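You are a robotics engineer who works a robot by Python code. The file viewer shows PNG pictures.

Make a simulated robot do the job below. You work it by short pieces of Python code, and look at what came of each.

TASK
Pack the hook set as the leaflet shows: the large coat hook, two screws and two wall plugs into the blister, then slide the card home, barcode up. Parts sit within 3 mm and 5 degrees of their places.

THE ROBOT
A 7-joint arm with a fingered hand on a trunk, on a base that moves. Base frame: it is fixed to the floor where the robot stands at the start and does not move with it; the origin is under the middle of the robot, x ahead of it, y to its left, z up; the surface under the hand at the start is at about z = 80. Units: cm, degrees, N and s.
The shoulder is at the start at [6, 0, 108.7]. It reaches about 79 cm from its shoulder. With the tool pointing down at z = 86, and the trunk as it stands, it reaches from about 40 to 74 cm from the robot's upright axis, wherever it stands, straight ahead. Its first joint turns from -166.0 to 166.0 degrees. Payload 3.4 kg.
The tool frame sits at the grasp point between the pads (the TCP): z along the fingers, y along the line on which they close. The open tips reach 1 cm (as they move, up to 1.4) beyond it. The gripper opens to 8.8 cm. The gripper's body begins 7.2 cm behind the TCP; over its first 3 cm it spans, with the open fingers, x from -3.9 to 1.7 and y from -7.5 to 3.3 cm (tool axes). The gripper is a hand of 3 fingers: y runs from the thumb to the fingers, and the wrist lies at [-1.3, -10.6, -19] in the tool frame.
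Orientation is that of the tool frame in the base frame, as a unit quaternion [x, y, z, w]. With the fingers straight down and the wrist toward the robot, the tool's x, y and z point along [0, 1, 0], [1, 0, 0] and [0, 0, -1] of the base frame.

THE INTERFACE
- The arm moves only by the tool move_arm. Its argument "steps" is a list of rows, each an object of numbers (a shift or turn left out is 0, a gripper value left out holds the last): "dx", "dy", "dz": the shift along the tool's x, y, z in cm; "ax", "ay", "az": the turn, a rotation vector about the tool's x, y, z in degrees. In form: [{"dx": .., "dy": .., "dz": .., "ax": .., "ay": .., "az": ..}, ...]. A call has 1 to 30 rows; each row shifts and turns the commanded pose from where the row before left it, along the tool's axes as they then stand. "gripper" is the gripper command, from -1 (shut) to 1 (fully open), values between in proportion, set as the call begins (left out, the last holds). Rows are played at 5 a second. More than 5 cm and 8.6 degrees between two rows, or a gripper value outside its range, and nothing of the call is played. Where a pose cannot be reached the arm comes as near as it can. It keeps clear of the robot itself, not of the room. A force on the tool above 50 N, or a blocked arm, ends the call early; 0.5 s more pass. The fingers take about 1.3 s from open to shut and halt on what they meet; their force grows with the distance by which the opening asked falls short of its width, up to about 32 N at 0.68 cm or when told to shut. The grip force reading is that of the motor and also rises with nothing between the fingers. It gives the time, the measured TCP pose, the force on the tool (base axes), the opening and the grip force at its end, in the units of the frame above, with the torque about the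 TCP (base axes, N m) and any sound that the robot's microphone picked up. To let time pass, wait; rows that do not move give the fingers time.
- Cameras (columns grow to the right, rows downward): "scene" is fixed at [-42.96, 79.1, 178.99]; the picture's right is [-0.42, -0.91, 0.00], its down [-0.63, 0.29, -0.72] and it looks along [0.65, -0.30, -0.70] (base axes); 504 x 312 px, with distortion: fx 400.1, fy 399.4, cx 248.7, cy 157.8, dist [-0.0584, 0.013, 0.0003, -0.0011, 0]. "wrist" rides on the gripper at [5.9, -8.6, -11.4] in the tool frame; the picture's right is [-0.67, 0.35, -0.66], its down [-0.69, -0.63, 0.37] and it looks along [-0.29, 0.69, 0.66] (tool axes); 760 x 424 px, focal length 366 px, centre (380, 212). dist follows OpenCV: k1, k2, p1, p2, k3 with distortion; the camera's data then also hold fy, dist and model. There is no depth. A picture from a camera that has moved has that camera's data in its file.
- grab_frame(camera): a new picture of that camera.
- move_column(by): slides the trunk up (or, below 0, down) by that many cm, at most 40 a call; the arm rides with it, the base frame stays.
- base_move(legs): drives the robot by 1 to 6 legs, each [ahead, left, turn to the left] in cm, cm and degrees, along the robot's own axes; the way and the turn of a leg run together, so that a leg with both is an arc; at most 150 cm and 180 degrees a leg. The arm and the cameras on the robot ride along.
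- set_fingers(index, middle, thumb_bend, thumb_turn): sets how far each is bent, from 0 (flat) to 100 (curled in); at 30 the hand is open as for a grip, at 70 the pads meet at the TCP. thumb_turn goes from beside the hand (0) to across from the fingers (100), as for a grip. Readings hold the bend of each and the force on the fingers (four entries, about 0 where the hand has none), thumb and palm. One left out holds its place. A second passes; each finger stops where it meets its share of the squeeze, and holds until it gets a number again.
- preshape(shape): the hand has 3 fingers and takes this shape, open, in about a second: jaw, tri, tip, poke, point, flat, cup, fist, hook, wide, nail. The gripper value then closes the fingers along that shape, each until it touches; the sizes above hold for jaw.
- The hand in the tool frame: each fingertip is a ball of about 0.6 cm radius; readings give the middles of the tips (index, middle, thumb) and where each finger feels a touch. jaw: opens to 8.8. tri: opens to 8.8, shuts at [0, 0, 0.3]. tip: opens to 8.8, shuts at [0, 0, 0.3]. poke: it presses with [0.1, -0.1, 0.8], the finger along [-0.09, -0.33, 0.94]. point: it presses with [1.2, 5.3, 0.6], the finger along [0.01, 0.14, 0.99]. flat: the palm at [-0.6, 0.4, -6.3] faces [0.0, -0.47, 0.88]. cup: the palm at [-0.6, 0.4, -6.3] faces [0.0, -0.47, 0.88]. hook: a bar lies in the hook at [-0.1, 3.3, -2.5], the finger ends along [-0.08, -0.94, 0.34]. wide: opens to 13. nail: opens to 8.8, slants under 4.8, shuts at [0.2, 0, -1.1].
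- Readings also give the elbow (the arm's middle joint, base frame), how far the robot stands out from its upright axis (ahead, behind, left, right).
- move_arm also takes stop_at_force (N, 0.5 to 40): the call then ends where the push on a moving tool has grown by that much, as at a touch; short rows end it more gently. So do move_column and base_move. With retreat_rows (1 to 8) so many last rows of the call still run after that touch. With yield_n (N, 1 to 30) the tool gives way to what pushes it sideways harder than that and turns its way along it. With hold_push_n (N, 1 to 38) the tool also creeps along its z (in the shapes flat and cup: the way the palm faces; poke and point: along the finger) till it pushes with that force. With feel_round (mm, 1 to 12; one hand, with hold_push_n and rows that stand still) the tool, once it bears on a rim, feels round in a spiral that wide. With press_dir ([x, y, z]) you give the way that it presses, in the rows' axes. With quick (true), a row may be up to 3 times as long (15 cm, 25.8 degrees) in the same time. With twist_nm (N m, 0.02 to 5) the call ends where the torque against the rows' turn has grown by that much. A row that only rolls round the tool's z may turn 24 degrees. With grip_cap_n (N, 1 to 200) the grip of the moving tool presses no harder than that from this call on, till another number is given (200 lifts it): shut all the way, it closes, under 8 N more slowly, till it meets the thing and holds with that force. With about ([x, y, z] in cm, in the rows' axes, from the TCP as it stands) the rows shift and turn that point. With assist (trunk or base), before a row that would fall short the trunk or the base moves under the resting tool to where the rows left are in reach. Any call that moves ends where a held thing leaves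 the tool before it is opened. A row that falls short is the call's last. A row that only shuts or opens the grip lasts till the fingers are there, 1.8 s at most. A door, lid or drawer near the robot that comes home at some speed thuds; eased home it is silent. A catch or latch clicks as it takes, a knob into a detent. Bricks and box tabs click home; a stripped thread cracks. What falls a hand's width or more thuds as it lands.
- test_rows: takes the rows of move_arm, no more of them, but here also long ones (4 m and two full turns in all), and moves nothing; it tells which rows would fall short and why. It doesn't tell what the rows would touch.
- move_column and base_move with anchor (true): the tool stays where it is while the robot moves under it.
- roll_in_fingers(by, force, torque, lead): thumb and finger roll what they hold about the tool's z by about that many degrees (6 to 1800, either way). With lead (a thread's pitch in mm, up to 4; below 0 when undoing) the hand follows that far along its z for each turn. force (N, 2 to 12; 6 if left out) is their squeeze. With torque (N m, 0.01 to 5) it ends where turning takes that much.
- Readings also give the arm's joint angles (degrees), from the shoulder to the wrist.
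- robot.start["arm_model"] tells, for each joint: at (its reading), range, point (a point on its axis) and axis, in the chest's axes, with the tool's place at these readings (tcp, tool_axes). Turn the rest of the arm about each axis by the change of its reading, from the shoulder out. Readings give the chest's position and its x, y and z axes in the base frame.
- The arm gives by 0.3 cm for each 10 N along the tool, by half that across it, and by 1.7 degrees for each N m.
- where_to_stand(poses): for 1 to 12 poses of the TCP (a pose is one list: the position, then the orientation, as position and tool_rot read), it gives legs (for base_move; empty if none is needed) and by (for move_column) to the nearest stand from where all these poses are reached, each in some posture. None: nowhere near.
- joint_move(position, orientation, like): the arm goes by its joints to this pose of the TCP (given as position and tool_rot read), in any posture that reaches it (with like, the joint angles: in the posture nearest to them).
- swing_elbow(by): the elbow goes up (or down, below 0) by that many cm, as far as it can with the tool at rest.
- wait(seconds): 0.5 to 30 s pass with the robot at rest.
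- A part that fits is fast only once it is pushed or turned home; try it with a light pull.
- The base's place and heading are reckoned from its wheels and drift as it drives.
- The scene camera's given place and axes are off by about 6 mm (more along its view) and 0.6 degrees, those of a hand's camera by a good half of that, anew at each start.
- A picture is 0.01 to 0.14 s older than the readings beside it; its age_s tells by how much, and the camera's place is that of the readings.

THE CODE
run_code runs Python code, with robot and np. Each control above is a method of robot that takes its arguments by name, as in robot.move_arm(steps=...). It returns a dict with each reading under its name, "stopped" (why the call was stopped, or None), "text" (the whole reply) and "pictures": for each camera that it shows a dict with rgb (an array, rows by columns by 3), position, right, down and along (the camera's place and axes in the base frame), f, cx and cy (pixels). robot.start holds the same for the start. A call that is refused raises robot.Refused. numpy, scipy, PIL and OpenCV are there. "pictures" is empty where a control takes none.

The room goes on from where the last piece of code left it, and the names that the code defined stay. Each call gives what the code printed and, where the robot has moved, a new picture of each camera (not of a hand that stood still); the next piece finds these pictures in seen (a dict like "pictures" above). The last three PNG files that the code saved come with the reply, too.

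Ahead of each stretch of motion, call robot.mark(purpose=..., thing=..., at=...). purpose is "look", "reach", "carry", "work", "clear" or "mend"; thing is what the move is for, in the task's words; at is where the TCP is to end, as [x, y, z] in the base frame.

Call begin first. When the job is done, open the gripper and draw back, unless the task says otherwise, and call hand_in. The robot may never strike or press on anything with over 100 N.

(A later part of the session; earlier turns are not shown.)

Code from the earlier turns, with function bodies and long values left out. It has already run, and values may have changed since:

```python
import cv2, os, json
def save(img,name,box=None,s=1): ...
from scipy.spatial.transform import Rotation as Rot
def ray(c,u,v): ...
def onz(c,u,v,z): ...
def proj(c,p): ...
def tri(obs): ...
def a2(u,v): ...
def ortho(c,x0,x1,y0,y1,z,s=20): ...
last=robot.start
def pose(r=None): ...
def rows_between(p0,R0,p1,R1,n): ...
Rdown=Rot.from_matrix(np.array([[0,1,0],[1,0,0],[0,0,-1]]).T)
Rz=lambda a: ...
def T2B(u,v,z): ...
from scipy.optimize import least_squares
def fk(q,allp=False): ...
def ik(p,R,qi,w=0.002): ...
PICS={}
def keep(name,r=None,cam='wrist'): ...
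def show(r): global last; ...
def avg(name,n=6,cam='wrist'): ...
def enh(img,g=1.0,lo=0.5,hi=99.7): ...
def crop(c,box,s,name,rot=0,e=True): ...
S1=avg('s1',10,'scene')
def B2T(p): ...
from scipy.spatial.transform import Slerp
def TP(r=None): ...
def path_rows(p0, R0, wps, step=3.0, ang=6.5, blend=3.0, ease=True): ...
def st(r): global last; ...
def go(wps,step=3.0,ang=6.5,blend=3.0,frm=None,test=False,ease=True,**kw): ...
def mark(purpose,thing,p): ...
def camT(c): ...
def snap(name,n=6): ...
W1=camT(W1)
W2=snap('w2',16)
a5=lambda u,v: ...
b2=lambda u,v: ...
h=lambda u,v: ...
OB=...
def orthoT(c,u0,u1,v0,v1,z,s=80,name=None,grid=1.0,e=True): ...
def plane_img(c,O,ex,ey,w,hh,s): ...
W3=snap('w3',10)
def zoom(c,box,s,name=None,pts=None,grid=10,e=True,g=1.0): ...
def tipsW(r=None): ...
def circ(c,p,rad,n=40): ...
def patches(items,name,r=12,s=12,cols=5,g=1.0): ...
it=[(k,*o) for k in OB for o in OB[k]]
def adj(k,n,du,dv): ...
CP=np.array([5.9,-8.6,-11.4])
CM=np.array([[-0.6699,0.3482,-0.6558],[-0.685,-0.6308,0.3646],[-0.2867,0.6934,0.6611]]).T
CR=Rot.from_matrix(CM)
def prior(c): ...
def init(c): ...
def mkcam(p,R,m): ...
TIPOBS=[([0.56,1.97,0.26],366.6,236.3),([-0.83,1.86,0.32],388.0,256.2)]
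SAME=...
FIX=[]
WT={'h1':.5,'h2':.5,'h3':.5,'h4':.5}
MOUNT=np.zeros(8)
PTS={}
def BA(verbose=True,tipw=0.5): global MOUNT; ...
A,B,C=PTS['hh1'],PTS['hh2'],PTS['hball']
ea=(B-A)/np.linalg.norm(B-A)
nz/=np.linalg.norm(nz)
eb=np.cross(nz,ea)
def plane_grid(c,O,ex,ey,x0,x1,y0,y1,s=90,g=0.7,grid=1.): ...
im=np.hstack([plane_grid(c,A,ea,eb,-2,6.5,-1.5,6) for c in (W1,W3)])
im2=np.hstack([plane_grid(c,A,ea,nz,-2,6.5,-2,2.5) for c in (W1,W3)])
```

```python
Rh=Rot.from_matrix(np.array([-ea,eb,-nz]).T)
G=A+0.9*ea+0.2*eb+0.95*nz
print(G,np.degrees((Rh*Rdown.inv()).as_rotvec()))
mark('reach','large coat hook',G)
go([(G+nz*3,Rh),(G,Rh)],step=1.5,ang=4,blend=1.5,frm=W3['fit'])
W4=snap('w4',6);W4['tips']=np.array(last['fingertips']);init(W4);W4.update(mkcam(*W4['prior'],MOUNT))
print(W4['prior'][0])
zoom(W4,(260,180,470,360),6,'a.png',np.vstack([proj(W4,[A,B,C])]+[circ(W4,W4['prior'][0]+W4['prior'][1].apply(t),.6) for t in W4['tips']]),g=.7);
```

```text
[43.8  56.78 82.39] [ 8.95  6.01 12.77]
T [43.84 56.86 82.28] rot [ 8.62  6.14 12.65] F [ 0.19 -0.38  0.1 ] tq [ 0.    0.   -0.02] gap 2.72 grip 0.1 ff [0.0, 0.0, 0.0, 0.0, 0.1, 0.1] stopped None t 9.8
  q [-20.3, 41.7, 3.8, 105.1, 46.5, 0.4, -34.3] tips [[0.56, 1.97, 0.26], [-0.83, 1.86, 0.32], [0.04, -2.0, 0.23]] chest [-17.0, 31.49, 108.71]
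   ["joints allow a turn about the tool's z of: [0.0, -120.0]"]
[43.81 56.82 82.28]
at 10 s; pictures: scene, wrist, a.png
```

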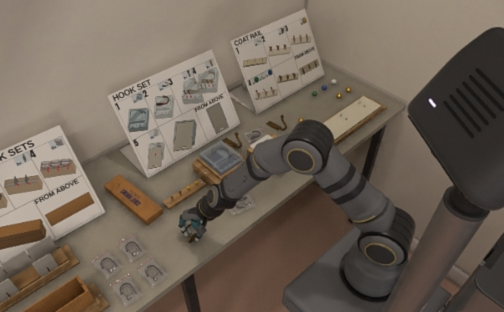

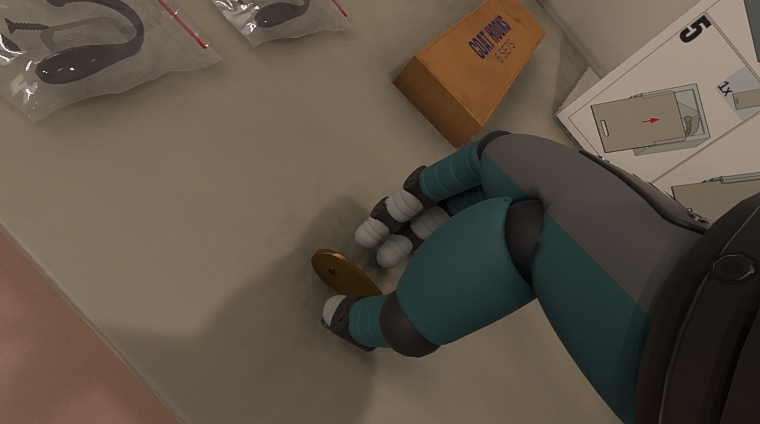

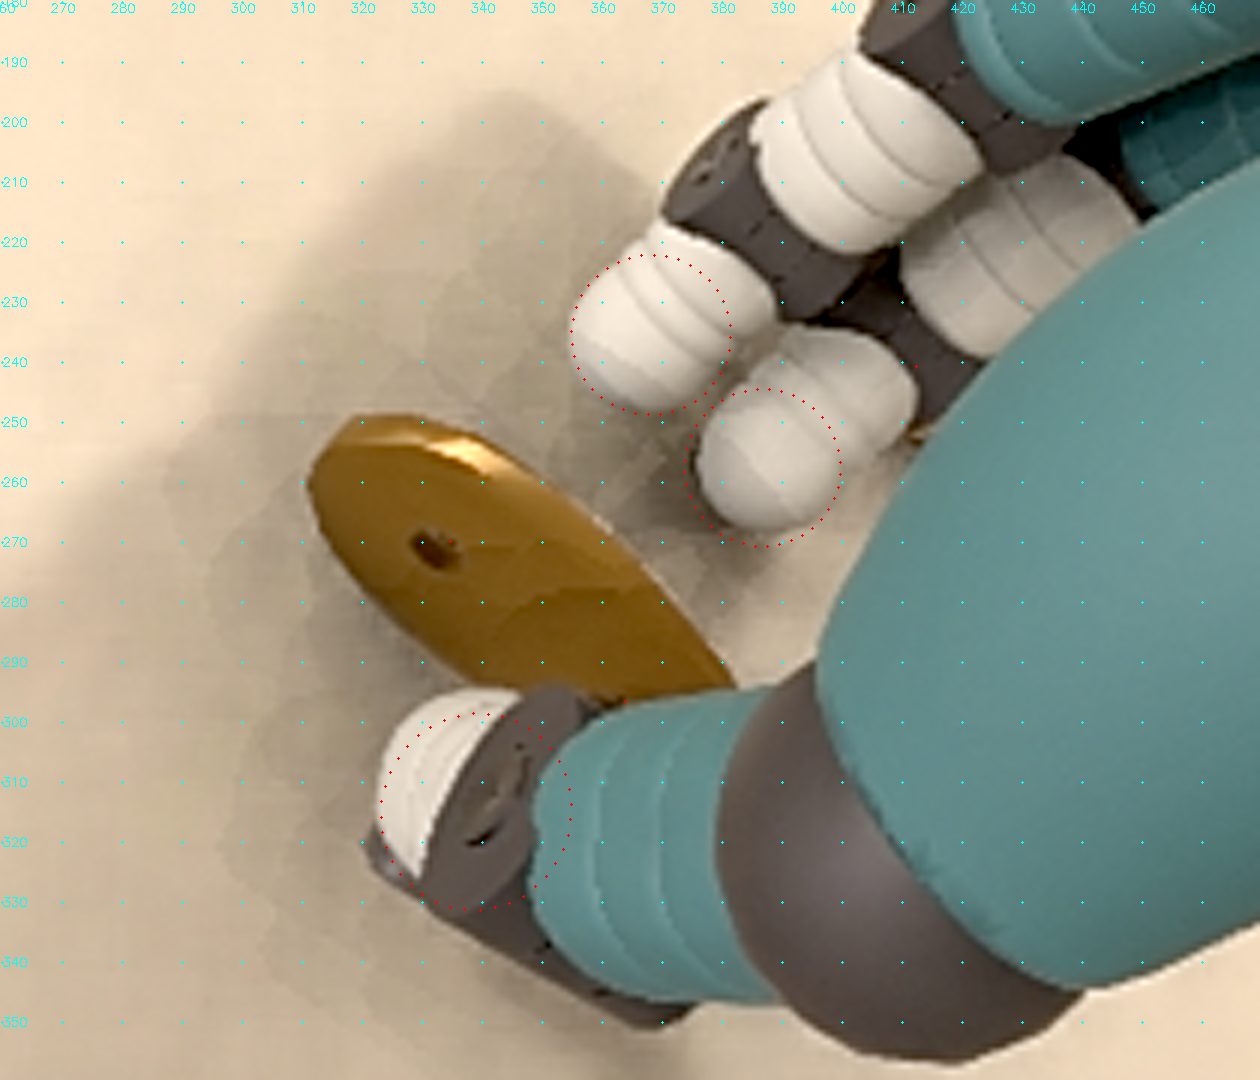

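```python
def addobs(n,d,name=None):
    for k,(u,v) in d.items():
        OB[k]=[o for o in OB.get(k,[]) if o[0]!=n]+[(n,float(u),float(v))]
def guess(n,keys,name='a.png'):
    c=PICS[n];it=[(k,n,*proj(c,PTS[k])[0]) for k in keys];it=[i for i in it if 0<i[2]<760 and 0<i[3]<424];patches(it,name);return {i[0]:i[2:] for i in it}
g4=guess('w4',['boxA','boxB','boxC','leafH','hh1'],'b.png')
r=robot.move_arm(steps=[{}],gripper=-1,grip_cap_n=14);st(r)
W5=snap('w5',4);init(W5);W5.update(mkcam(*W5['prior'],MOUNT))
zoom(W5,(260,180,470,360),6,'a.png',np.vstack([proj(W4,[A,B,C])]+[circ(W5,W5['prior'][0]+W5['prior'][1].apply(t),.6) for t in last['fingertips']]),g=.7);
```

```text
T [43.83 56.86 82.27] rot [ 8.62  6.14 12.65] F [-0.25 -0.13  1.  ] tq [0.03 0.01 0.  ] gap 0.24 grip 13.7 ff [9.2, 2.8, 0.0, 0.0, 11.8, 0.0] stopped None t 11.8
  q [-20.2, 41.8, 3.9, 105.1, 46.5, 0.3, -34.3] tips [[0.42, 0.21, 0.31], [-0.97, 0.5, 0.2], [-0.03, -0.84, 0.21]] chest [-17.01, 31.48, 108.7]
   ['mean force: [-0.12, -0.03, -0.05]', 'touch: [[0.27, -0.15, 0.34], [-0.91, -0.03, 0.18], [-0.04, -0.36, 0.2]]', "joints allow a turn about the tool's z of: [0.0, -120.0]"]
at 12 s; pictures: scene, wrist, b.png, a.png
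```

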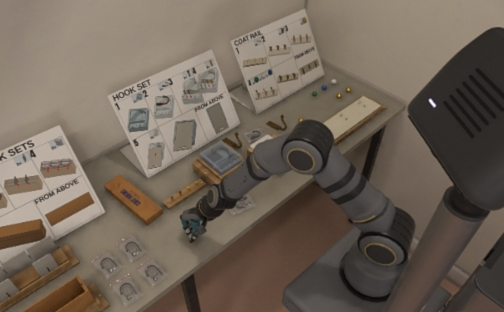

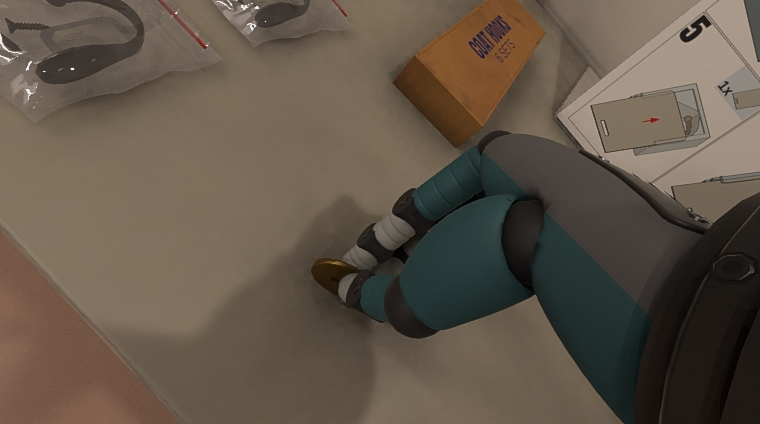

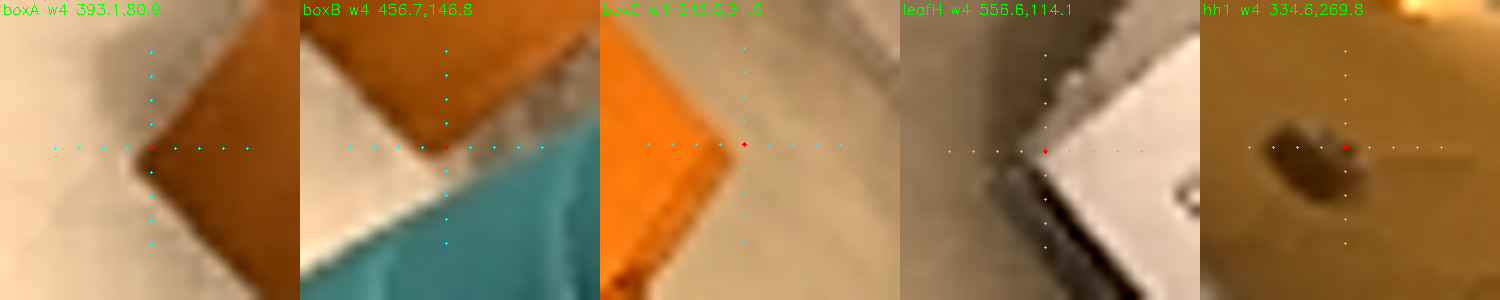

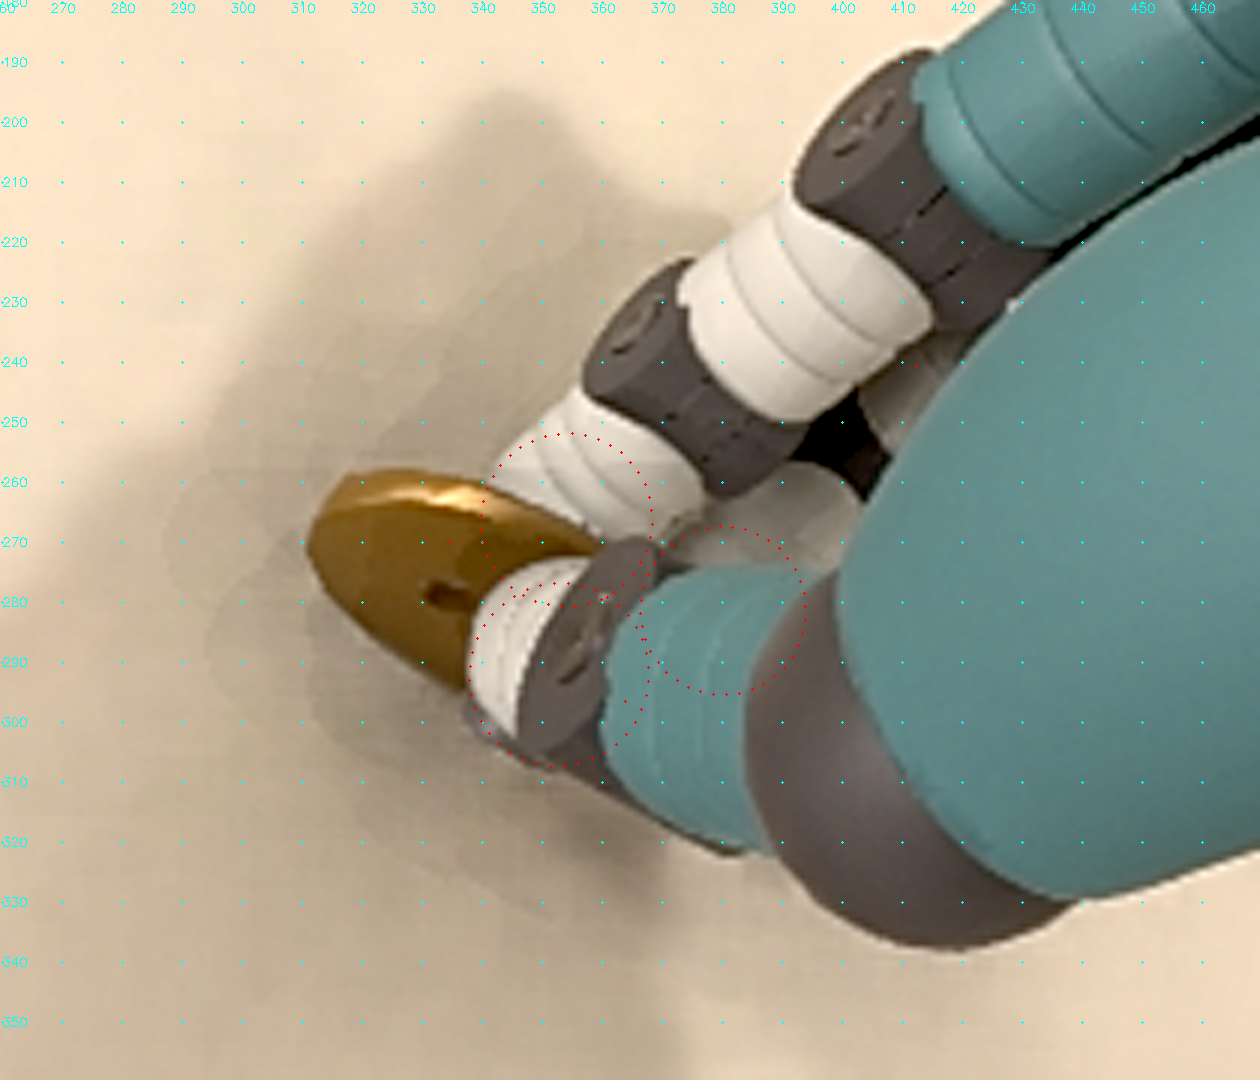

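```python
addobs('w4',{'boxA':(391.5,82.2),'boxB':(455.8,148.0),'boxC':(544.9,32.9),'leafH':(555.0,114.6),'hh1':(332.0,271.3)})
BA(['hh1','hh2','hball','boxA','h1','blBL'])
S1=camT(S1);PICS['s1']=S1
S2=camT(avg('s2',12,'scene'));PICS['s2']=S2
im=np.hstack([zoom(c,(170,205,220,255),15,g=.7) for c in (S1,S2)]);save(im,'a.png')
W5=snap('w5',12);init(W5);W5.update(mkcam(*W5['prior'],MOUNT))
im=np.hstack([zoom(c,(305,240,375,310),11,g=.7) for c in (W4,W5)]);save(im,'b.png')
```

```text
cost 9.3 mount [-0.11 -0.07 -0.05 -0.19  0.13 -0.47 -0.02 -0.02] sd [0.11 0.16 0.17 0.2  0.18 0.18]
w1 [-0.05 -0.03  0.01 -0.13  0.07 -0.02] [ 33.84  41.05 108.08]
w2 [-0.01  0.02 -0.05 -0.   -0.04  0.04] [56.48 30.43 94.28]
w3 [ 0.02  0.01  0.   -0.02  0.04  0.01] [43.61 54.9  88.4 ]
w4 [ 0.04 -0.01  0.04  0.05 -0.03 -0.01] [43.84 56.82 82.31]
blBL [65.95 37.32 87.14] [0.29 0.13 0.29] [(0.1, -0.3), (-0.0, 0.1)]
h1 [56.46 35.49 86.09] [0.21 0.13 0.27] [(0.5, 0.1), (-0.2, -0.1)]
hball [48.4  55.93 80.71] [0.21 0.1  0.25] [(0.0, -0.1), (-0.0, 0.0)]
hh1 [43.24 57.75 81.59] [0.2  0.1  0.26] [(-0.1, 0.2), (-0.0, -0.1), (0.1, 0.0)]
hh2 [43.61 56.01 81.32] [0.19 0.1  0.25] [(0.0, -0.1), (-0.0, 0.0)]
boxA [57.03 64.25 80.26] [0.24 0.12 0.24] [(-0.1, -0.1), (0.0, 0.1), (0.1, -0.1)]
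tips [(1.5, -1.0), (-1.4, 1.2)]
at 12 s; pictures: a.png, b.png
```

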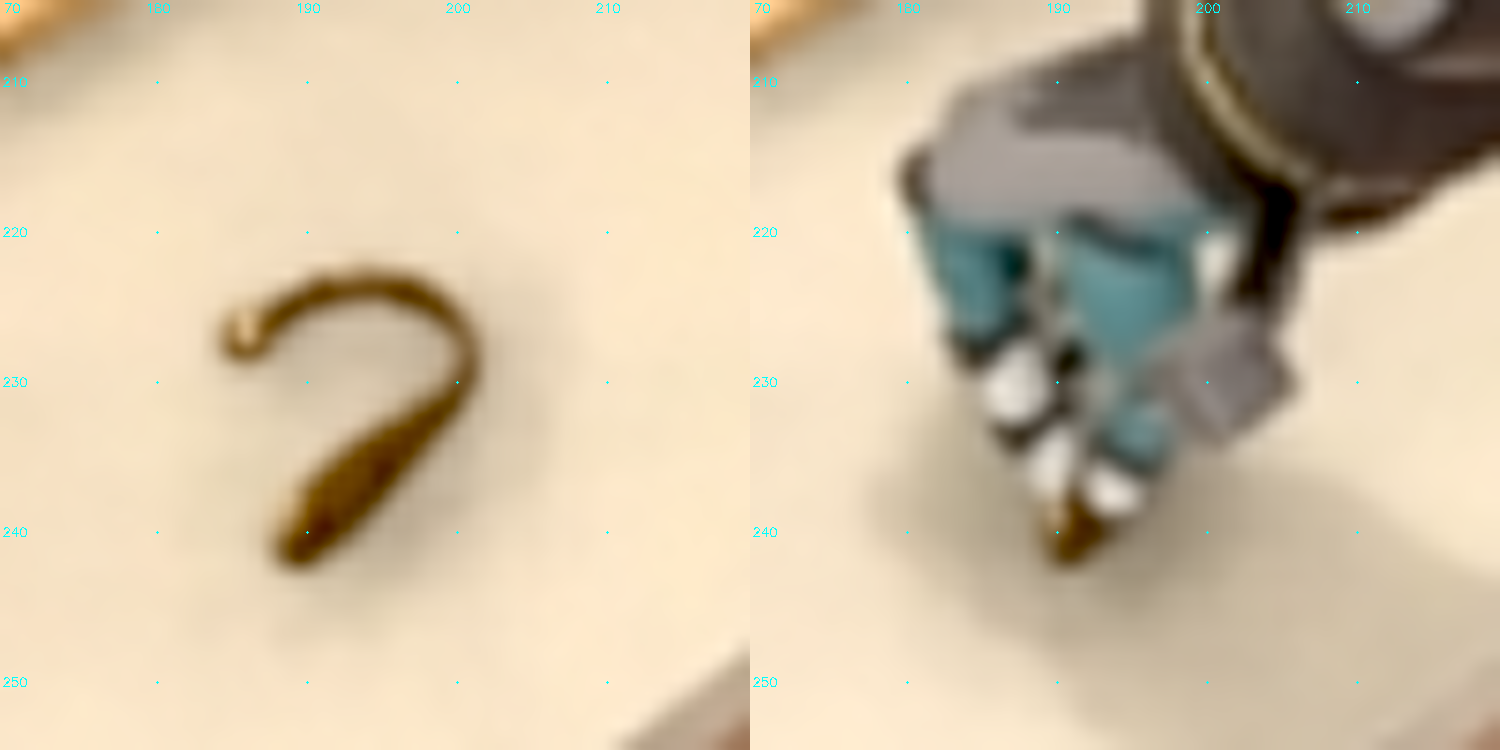

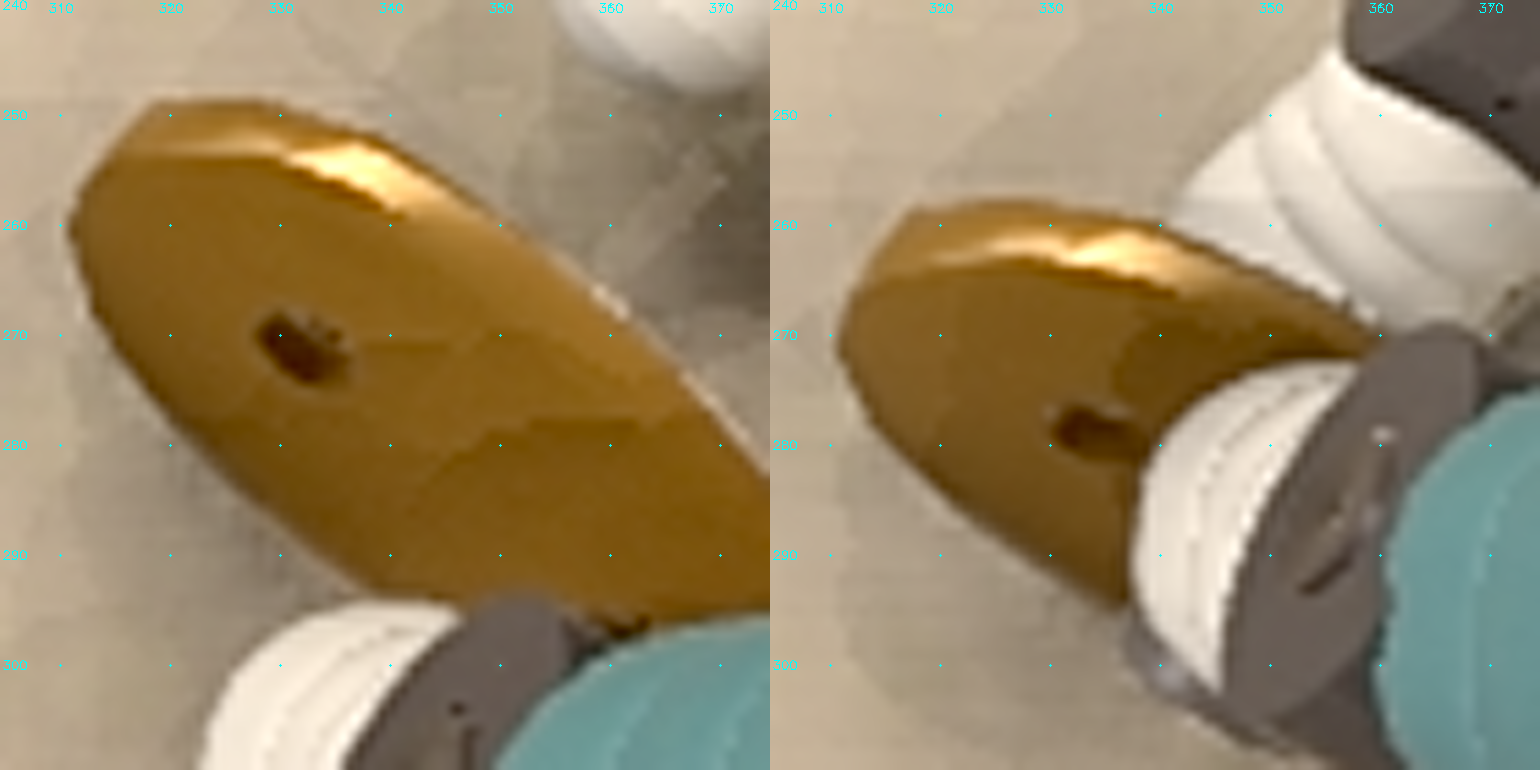

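```python
from scipy.ndimage import map_coordinates, gaussian_filter
from scipy.interpolate import splprep, splev
def edge_refine(c,pts,chan,sign=0,rng=2.0,n=40,sm=0.5):
    # pts: rough polyline; returns sub-pixel edge points along the normal
    im=gaussian_filter(chan(np.asarray(c['rgb'],float)),sm)
    pts=np.array(pts,float);tck,_=splprep(pts.T,s=0,k=min(3,len(pts)-1));t=np.linspace(0,1,n)
    Pp=np.array(splev(t,tck)).T;D=np.array(splev(t,tck,der=1)).T;D/=np.linalg.norm(D,axis=1)[:,None];N=np.c_[-D[:,1],D[:,0]]
    ss=np.arange(-rng,rng+.01,.1);out=[]
    for p,nn in zip(Pp,N):
        q=p+ss[:,None]*nn;v=map_coordinates(im,[q[:,1],q[:,0]],order=3);g=np.gradient(v)
        g=np.abs(g) if sign==0 else g*sign
        w=np.clip(g-g.max()*.6,0,None);out.append(p+nn*(w@ss)/max(w.sum(),1e-9))
    return np.array(out)
blue=lambda im:im[...,2]
lum=lambda im:im.mean(2)
z4=lambda x,y:(305+(x+.5)/11-.5,240+(y+.5)/11-.5)
z5=lambda x,y:z4(x-770,y)
low4=edge_refine(W4,[z4(*p) for p in [(78,200),(72,240),(95,315),(170,415),(260,500),(345,575)]],blue,n=30)
up4=edge_refine(W4,[z4(*p) for p in [(165,103),(240,100),(330,120),(420,165),(520,232),(600,300),(700,395),(760,465)]],blue,n=40)
rim4=edge_refine(W4,[z4(*p) for p in [(125,156),(200,155),(270,165)]],lum,n=10,rng=1.5)
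low5=edge_refine(W5,[z5(*p) for p in [(845,305),(840,355),(875,425),(950,500),(1030,560),(1095,600)]],blue,n=30)
up5=edge_refine(W5,[z5(*p) for p in [(920,210),(1000,200),(1090,207),(1170,228),(1260,268),(1340,312)]],blue,n=30)
rim5=edge_refine(W5,[z5(*p) for p in [(885,277),(950,262),(1025,258)]],lum,n=10,rng=1.5)
im=np.hstack([zoom(W4,(305,240,375,310),11,pts=np.vstack([low4,up4,rim4]),g=.7,grid=0),zoom(W5,(305,240,375,310),11,pts=np.vstack([low5,up5,rim5]),g=.7,grid=0)]);save(im,'a.png')
A,B,C=PTS['hh1'],PTS['hh2'],PTS['hball']
ea=(B-A)/np.linalg.norm(B-A);nz=np.cross(ea,C-A);nz/=np.linalg.norm(nz);eb=np.cross(nz,ea);RH0=Rot.from_matrix(np.array([ea,eb,nz]).T)
BALL=RH0.inv().apply(C-A);print(BALL)
def back(c,uv,O,R,b):
    out=[]
    for u,v in uv:
        o,d=ray(c,u,v);o=R.inv().apply(o-O);d=R.inv().apply(d);out.append(o+d*(b-o[1])/d[1])
    return np.array(out)
mlow=back(W4,low4,A,RH0,0.0);mrim=back(W4,rim4,A,RH0,0.0)
for b in (0.25,0.33):print(b,back(W4,up4,A,RH0,b)[::4].T)
print(mlow[::3].T);print(mrim[::2].T)
```

```text
[2.97 4.68 0.  ]
0.25 [[-1.08 -0.94 -0.75 -0.49 -0.25  0.01  0.29  0.57  0.86  1.18]
 [ 0.25  0.25  0.25  0.25  0.25  0.25  0.25  0.25  0.25  0.25]
 [ 0.23  0.55  0.79  0.88  1.03  1.1   1.12  1.15  1.17  1.11]]
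0.33 [[-1.05 -0.9  -0.71 -0.45 -0.21  0.05  0.34  0.62  0.91  1.23]
 [ 0.33  0.33  0.33  0.33  0.33  0.33  0.33  0.33  0.33  0.33]
 [ 0.12  0.44  0.69  0.77  0.92  0.99  1.01  1.04  1.07  1.01]]
[[-1.   -0.82 -0.61 -0.39 -0.17  0.05  0.26  0.48  0.68  0.9 ]
 [ 0.    0.    0.    0.    0.    0.    0.    0.    0.    0.  ]
 [-0.27 -0.55 -0.72 -0.86 -0.94 -1.01 -1.02 -1.05 -1.01 -1.01]]
[[-1.1  -1.   -0.94 -0.88 -0.82]
 [ 0.    0.    0.    0.    0.  ]
 [ 0.2   0.3   0.43  0.57  0.71]]
at 12 s; pictures: a.png
```

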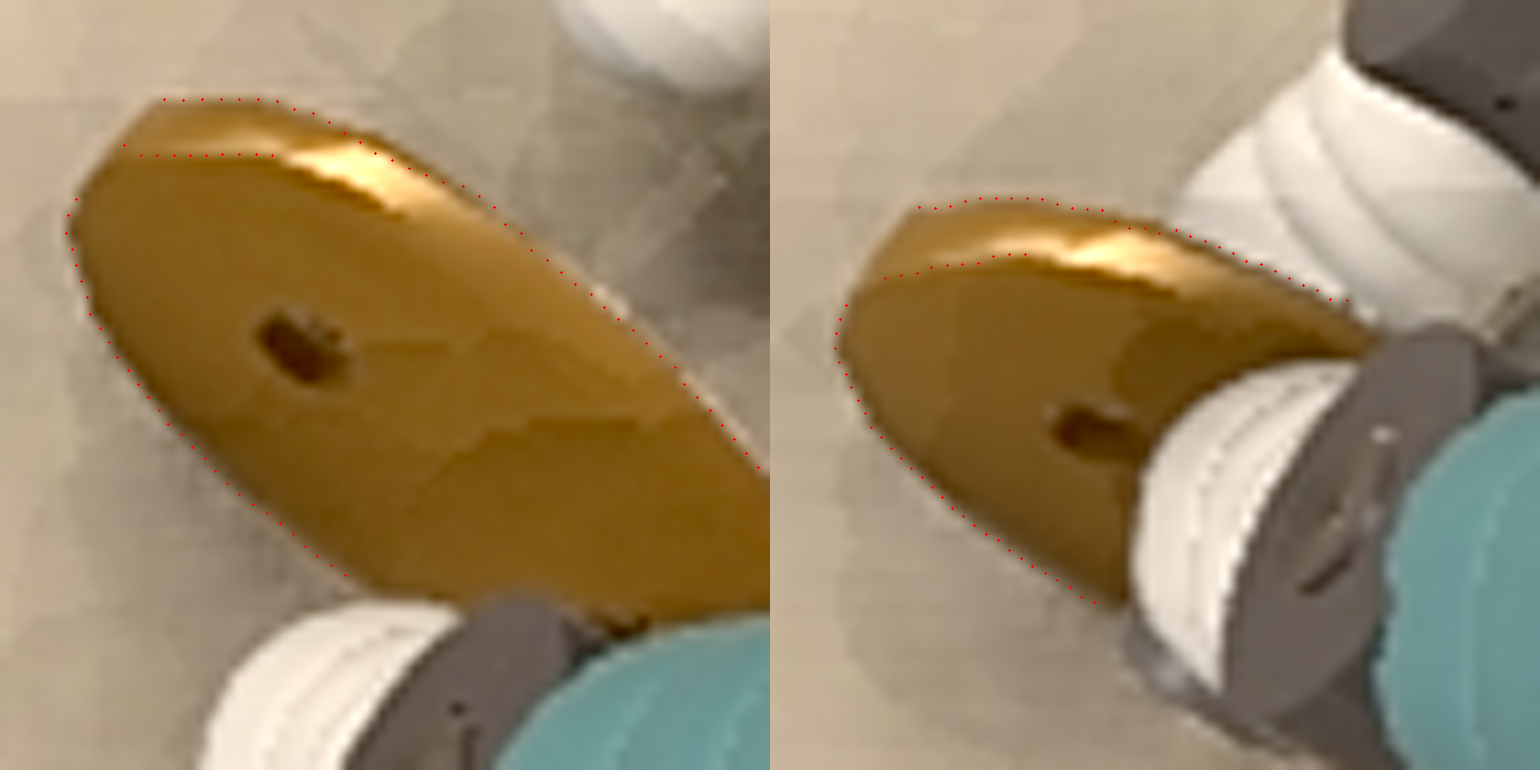

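```python
mup=back(W4,up4,A,RH0,0.30)
def smooth_curve(M,n=200,s=None):
    tck,_=splprep(M.T,s=len(M)*0.018**2 if s is None else s,k=3);return np.array(splev(np.linspace(-.08,1.08,n),tck)).T
Clow,Cup,Crim=smooth_curve(mlow),smooth_curve(mup),smooth_curve(mrim,60)
def cdist(obs,cur):
    d=cur[1:]-cur[:-1];L=np.linalg.norm(d,axis=1);t=d/L[:,None];out=[]
    for p in obs:
        i=np.argmin(np.linalg.norm((cur[1:]+cur[:-1])/2-p,axis=1));q=p-cur[i];out.append(t[i,0]*q[1]-t[i,1]*q[0])
    return np.array(out)
mcorner=back(W4,[z4(158,102)],A,RH0,0.3)[0]
def fit_plate(c,low,up,rim,hole,corner,O,R,sp=(.5,.5,.15),sr=15):
    def f(x):
        Rn=R*Rot.from_rotvec(np.radians(x[3:]));On=O+R.apply(x[:3]);T=lambda M:proj(c,On+Rn.apply(M))
        return np.r_[cdist(low,T(Clow))/.4,cdist(up,T(Cup))/.4,cdist(rim,T(Crim))/.5,(T([0,0,0])[0]-hole)/.5,(T(mcorner)[0]-corner)/.6,x[:3]/np.array(sp),x[3:]/sr]
    s=least_squares(f,np.zeros(6),loss='soft_l1',diff_step=None,x_scale=[.1,.1,.1,3,3,3]);x=s.x
    print('fit',x,'sd',np.sqrt(np.diag(np.linalg.inv(s.jac.T@s.jac))),'cost',s.cost)
    return O+R.apply(x[:3]),R*Rot.from_rotvec(np.radians(x[3:]))
W5.update({k:W4[k] for k in ['position','right','down','along','cx','cy']})
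O5,R5=fit_plate(W5,low5,up5,rim5,np.array(z5(1100,434)),np.array(z5(915,211)),A,RH0)
p,R=W4['fit']
for O_,R_ in [(A,RH0),(O5,R5)]:
    print('in tool',R.inv().apply(O_-p),(R.inv()*R_).as_matrix().T.ravel(),'ball',O_+R_.apply(BALL),'bend',O_+R_.apply([6,2.4,0]),'plate bottom',O_+R_.apply([0.8,0,-1.04]))
```

```text
fit [ 0.21 -0.29  0.13 -3.21 -5.3   8.97] sd [0.05 0.1  0.15 0.63 1.73 0.66] cost 9.782121814477485
in tool [ 0.92 -0.32  0.91] [-1.   -0.   -0.01 -0.    1.    0.    0.01  0.   -1.  ] ball [48.4  55.93 80.71] bend [46.81 52.49 80.46] plate bottom [43.28 57.11 80.45]
in tool [ 0.71 -0.6   0.78] [-0.98  0.16 -0.1   0.15  0.99  0.07  0.11  0.05 -0.99] ball [48.41 56.48 80.88] bend [47.43 52.81 80.94] plate bottom [43.16 56.75 80.62]
at 12 s; pictures: none, as the robot has not moved
```

```python
p,R=W4['fit']
Oh=np.array([0.66,-0.51,0.88]);Rht=R.inv()*R5
def hookpose(yaw=0.5): return Rz(yaw)*Rot.from_matrix(np.array([[0,-1,0],[1,0,0],[0,0,1]]).T)
def tool_for(O,RH):
    Rt=RH*Rht.inv();return np.array(O)-Rt.apply(Oh),Rt
pt,Rt=tool_for([59.65,35.03,89.8],hookpose());print(pt,np.degrees((Rt*Rdown.inv()).as_rotvec()))
mark('carry','large coat hook',pt-[0,0,3])
mid=Slerp([0,1],Rot.concatenate([R,Rt]))
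wps=[(p+[0,0,5],mid(.15)),([53,44,92],mid(.7)),(pt,Rt)]
go(wps,step=2.5,blend=4,frm=(p,R),test=True)
go(wps,step=2.5,blend=4,frm=(p,R))
def look(n,k=8):
    c=snap(n,k);c['tips']=np.array(last['fingertips']);init(c);c.update(mkcam(*c['prior'],MOUNT));c['fit']=c['prior'];print(n,c['prior'][0],np.degrees((c['prior'][1]*Rdown.inv()).as_rotvec()));return c
W6=look('w6',12)
zoom(W6,(120,120,480,424),4,'a.png',g=.8,grid=20);
```

```text
[60.   34.22 90.63] [ 5.88 -3.47 -8.28]
15 every row is in reach
fingertips at the last pose, as now bent (base frame): [[46.7, 51.2, 90.4], [47.2, 50.0, 90.4], [45.8, 50.7, 90.4]]
T [60.1  33.97 90.75] rot [ 5.8  -3.87 -8.2 ] F [ 0.33 -1.26 -0.9 ] tq [-0.   -0.01 -0.01] gap 0.03 grip 13.4 ff [8.8, 2.6, 0.0, 0.1, 11.3, 0.1] stopped None t 15.4
  q [-14.0, 49.5, -24.5, 78.4, 51.8, 19.4, -30.1] tips [[0.42, 0.21, 0.31], [-0.93, 0.44, 0.31], [-0.02, -0.83, 0.21]] chest [-16.86, 31.44, 108.68]
   ['touch: [[0.25, -0.09, 0.35], [-1.0, -0.05, 0.24], [0.14, -0.35, 0.19]]', "joints allow a turn about the tool's z of: [70.0, -70.0]"]
w6 [60.19 34.04 90.8 ] [ 5.83 -3.85 -8.21]
at 15 s; pictures: scene, wrist, a.png
```

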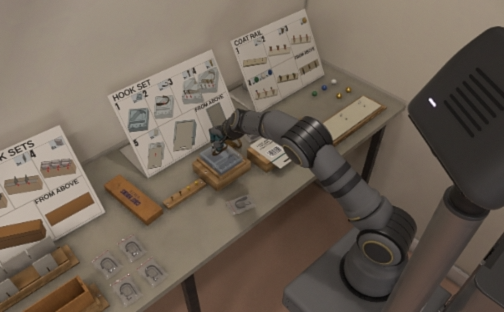

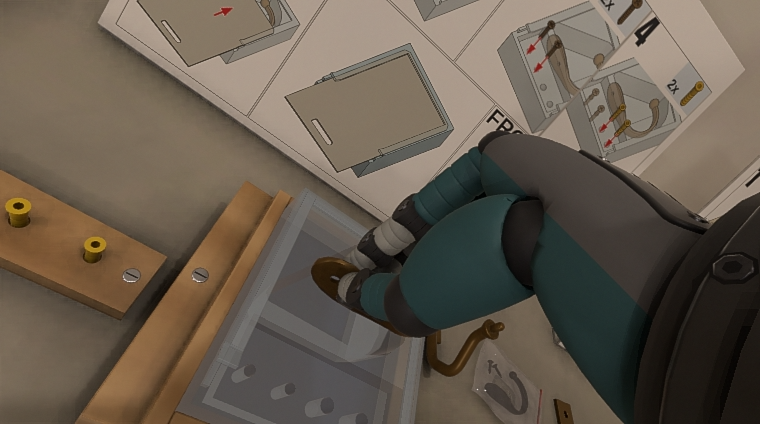

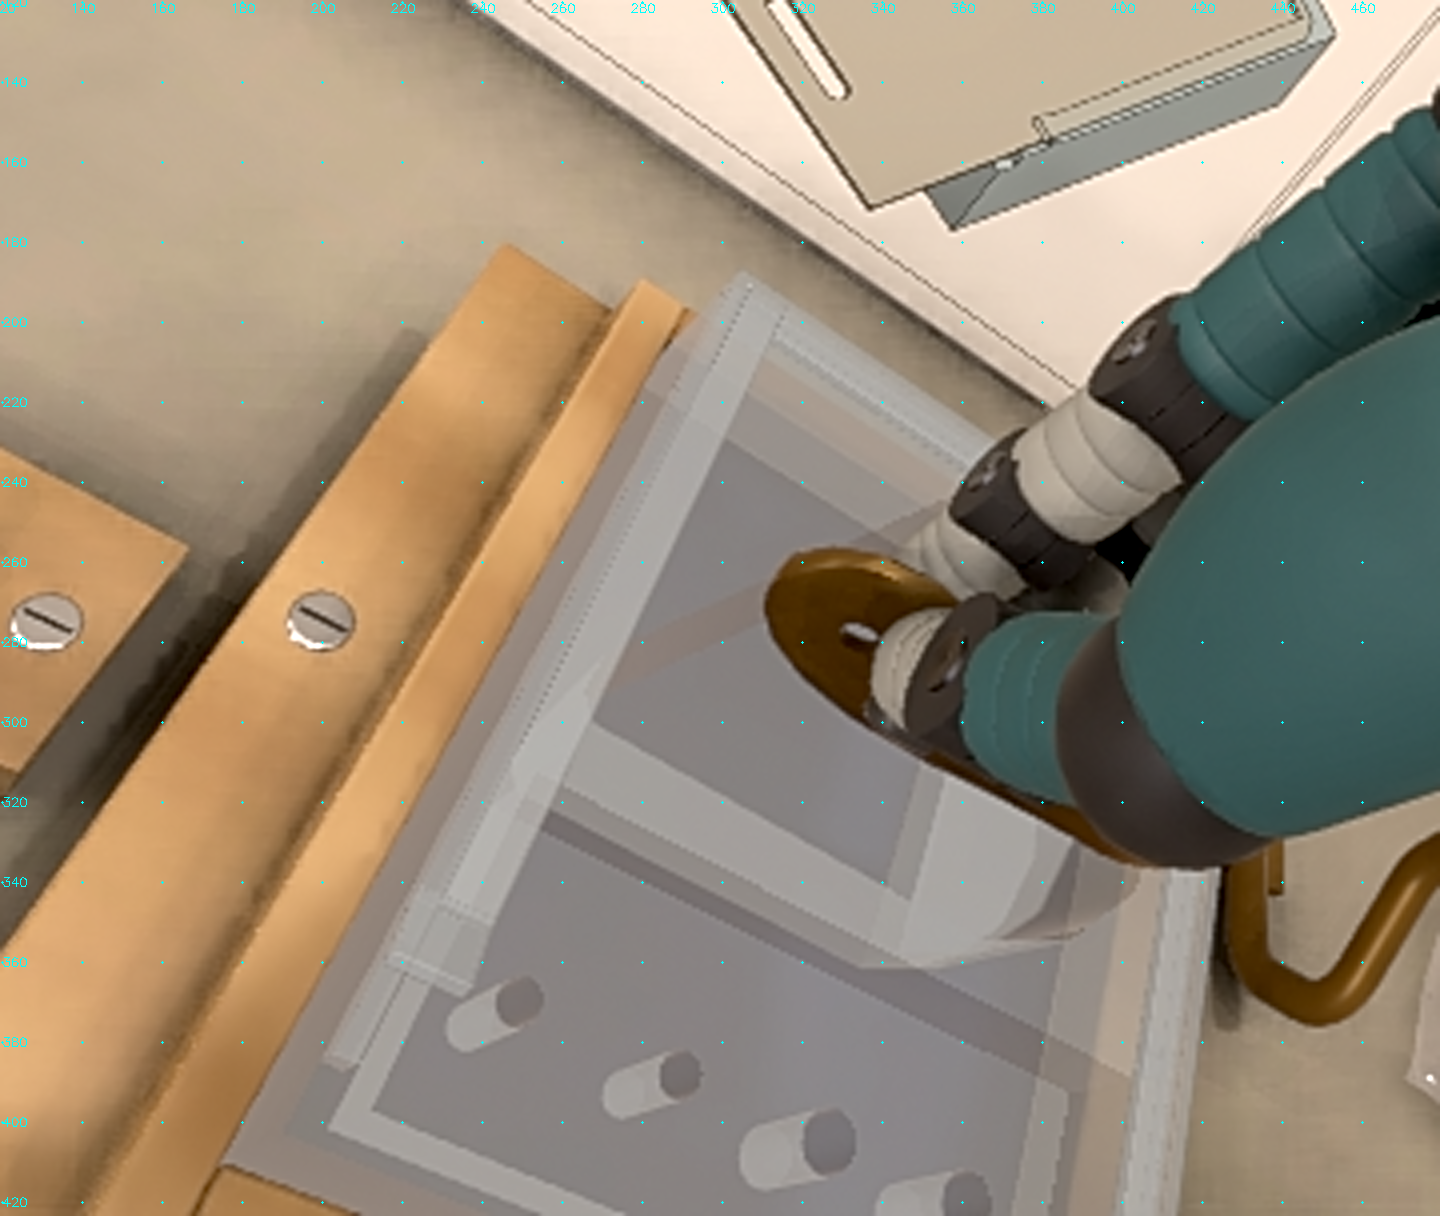

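```python
z6=lambda x,y:(120+(x+.5)/4-.5,120+(y+.5)/4-.5)
addobs('w6',{'nestscrew':z6(321,622),'rackscrewR':z6(46,621),'nestBLtop':z6(506,243),'rackBRtop':z6(189,549),'blBL':z6(741,269),'h1':z6(519,1001),'h2':z6(680,1075),'h3':z6(829,1140),'h4':z6(966,1199),'plug2':(95,244.3),'plug1':(18,205),'leafL':(247.5,115),'leafH':(98,24),
 'railLin':z6(787,311),'fwallL':z6(375,1111),'stepTop':z6(911,899),'lipL':z6(464,997),'deckR':z6(1066,1095)})
addobs('w2',{'railLin':a5(812,133),'fwallL':a5(216,689),'stepTop':a5(843,722),'lipL':a5(322,611),'deckR':a5(964,953)})
it=[(k,*o) for k in OB for o in OB[k] if o[0]=='w6' or k in('railLin','fwallL','stepTop','lipL','deckR')]
patches(it,'a.png')
```

```text
at 15 s; pictures: a.png
```

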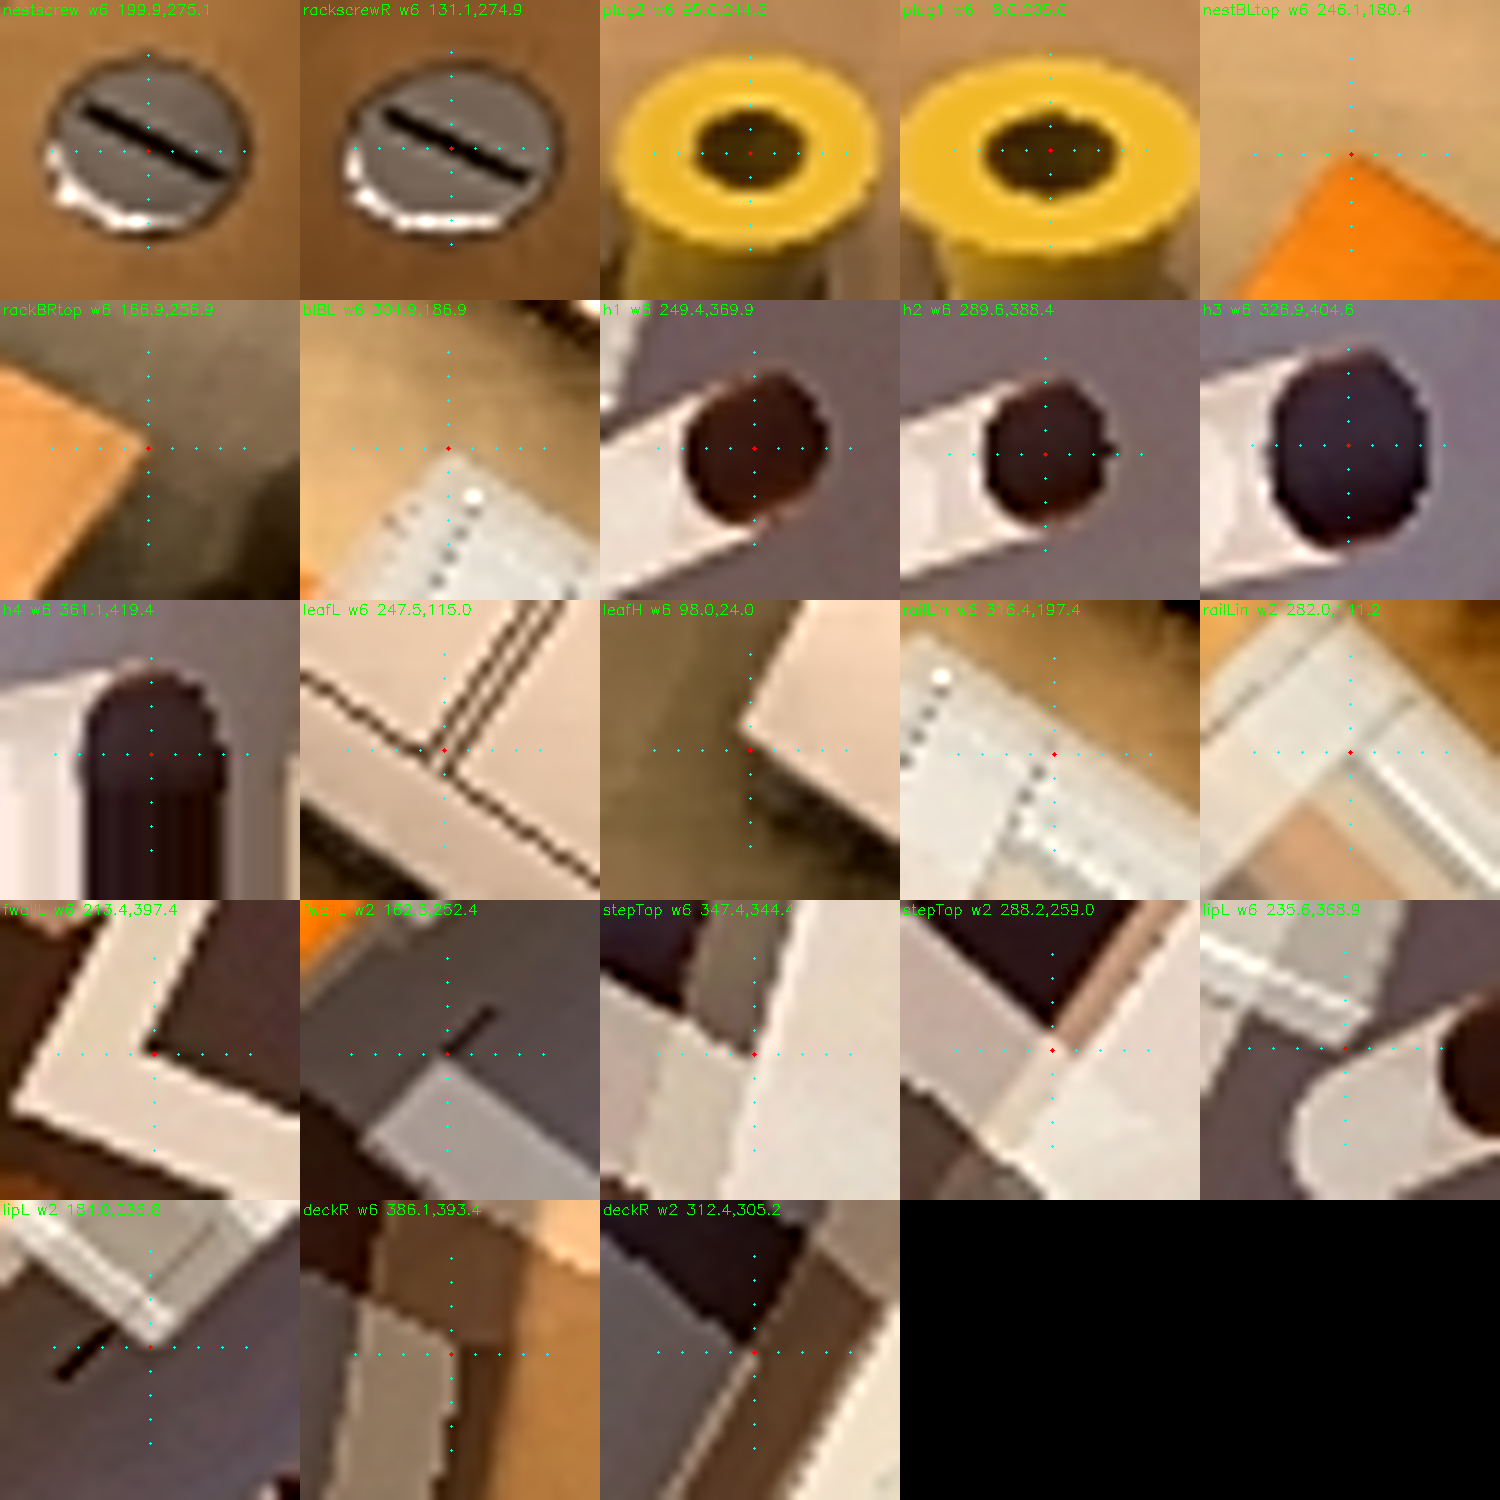

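```python
for k in ['railLin','stepTop']: del OB[k]
adj('leafH','w6',-.9,-1.5);adj('leafL','w6',-.7,1.3);adj('fwallL','w6',-.9,-.2);adj('fwallL','w2',-.2,.2);adj('lipL','w6',-.3,.2);adj('deckR','w6',.6,-.5);adj('deckR','w2',.1,-.3)
adj('plug2','w6',0,-.3);adj('plug1','w6',0,.5);adj('h1','w6',.2,.2);adj('h2','w6',.1,-.2);adj('h3','w6',.1,.3);adj('rackBRtop','w6',0,-.3);adj('rackscrewR','w6',.1,.2);adj('h4','w6',0,.6)
for k in ['h1','h2','h3','h4']: OB[k]=[o for o in OB[k] if o[0]!='w1'];WT[k]=1.
WT['h4']=.6
BA()
im=np.hstack([orthoT(c,53,67,27,38.5,86.8,68) for c in (W2,W6)]);save(im,'a.png');print(W2['position'],W6['position'])
```

```text
cost 10.7 mount [-0.1  -0.06 -0.05 -0.24  0.12 -0.45 -0.01 -0.02] sd [0.11 0.15 0.16 0.18 0.15 0.17]
w1 [-0.05 -0.03  0.   -0.12  0.06 -0.03] [ 33.84  41.04 108.07]
w2 [-0.02 -0.01 -0.06  0.05  0.01  0.06] [56.47 30.4  94.27]
w3 [ 0.02  0.01  0.   -0.01  0.05  0.  ] [43.61 54.89 88.4 ]
w4 [ 0.04 -0.01  0.03  0.05 -0.03 -0.01] [43.84 56.82 82.31]
w6 [ 0.01  0.04  0.03 -0.08 -0.03 -0.02] [60.2  34.08 90.83]
nestscrew [59.94 39.19 84.15] [0.19 0.11 0.23] [(0.1, 0.0), (0.1, 0.0), (-0.1, 0.0)]
rackscrewR [59.48 41.79 81.53] [0.18 0.11 0.22] [(0.1, -0.1), (0.1, -0.1), (-0.1, 0.1)]
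plug2 [59.48 43.7  82.89] [0.18 0.11 0.21] [(0.0, 0.0), (0.0, 0.0), (-0.0, -0.0)]
plug1 [59.45 46.91 82.89] [0.19 0.11 0.21] [(0.0, -0.0), (-0.1, 0.1), (0.0, -0.1)]
nestFLtop [53.45 39.85 84.06] [0.17 0.11 0.21] [(-0.3, 0.0), (0.0, -0.0), (0.1, 0.1)]
nestBLtop [66.5  40.01 84.06] [0.21 0.12 0.22] [(-0.0, 0.0), (-0.1, 0.0), (0.1, -0.1)]
rackBRtop [61.14 41.01 81.62] [0.19 0.11 0.24] [(-0.0, -0.1), (0.0, 0.0), (0.0, 0.0)]
blBL [65.87 37.29 87.17] [0.24 0.12 0.25] [(0.3, -0.2), (-0.0, 0.2), (-0.1, -0.0)]
h1 [56.53 35.45 85.86] [0.18 0.12 0.22] [(0.0, -0.1), (0.0, 0.1)]
h2 [56.56 33.47 85.87] [0.18 0.12 0.22] [(-0.0, 0.2), (-0.0, -0.1)]
h3 [56.58 31.46 85.86] [0.18 0.13 0.22] [(-0.0, -0.0), (0.0, 0.0)]
h4 [56.61 29.47 85.86] [0.18 0.14 0.22] [(0.1, -0.1), (-0.0, 0.1)]
leafL [74.1  42.7  81.29] [0.32 0.14 0.3 ] [(-0.4, 0.4), (-0.1, -0.2), (0.2, -0.0)]
hball [48.4  55.93 80.69] [0.2  0.1  0.24] [(0.0, -0.1), (-0.0, 0.0)]
hh1 [43.24 57.76 81.56] [0.19 0.1  0.26] [(-0.2, 0.2), (-0.0, -0.1), (0.1, 0.0)]
hh2 [43.61 56.01 81.29] [0.19 0.1  0.25] [(0.0, -0.0), (-0.0, 0.0)]
rackscrewL [59.25 55.18 81.54] [0.21 0.11 0.22] [(0.1, 0.1), (-0.1, -0.0)]
boxA [57.06 64.25 80.22] [0.23 0.11 0.23] [(-0.1, -0.1), (0.0, 0.1), (0.1, -0.1)]
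boxB [57.79 57.92 80.23] [0.22 0.11 0.23] [(0.1, 0.1), (0.2, 0.0), (-0.3, -0.1)]
boxC [79.56 60.48 82.79] [0.33 0.14 0.25] [(0.1, 0.2), (-0.1, -0.0), (0.0, -0.1)]
leafG [80.85 42.67 92.55] [0.3  0.15 0.22] [(0.0, -0.1), (-0.0, 0.1)]
leafH [73.61 53.63 80.68] [0.23 0.13 0.22] [(0.2, -0.2), (-0.1, -0.2), (0.1, 0.2), (-0.1, 0.1)]
fwallL [54.83 36.63 87.14] [0.17 0.11 0.23] [(0.0, -0.0), (-0.1, 0.0)]
lipL [55.8  36.47 87.72] [0.17 0.11 0.22] [(-0.1, 0.1), (0.1, -0.0)]
deckR [58.26 28.4  86.02] [0.19 0.15 0.24] [(0.1, -0.1), (-0.1, 0.1)]
tips [(1.6, -1.0), (-1.3, 1.2)]
[ 47.91  36.26 105.76] [ 51.61  39.97 102.29]
at 15 s; pictures: a.png
```

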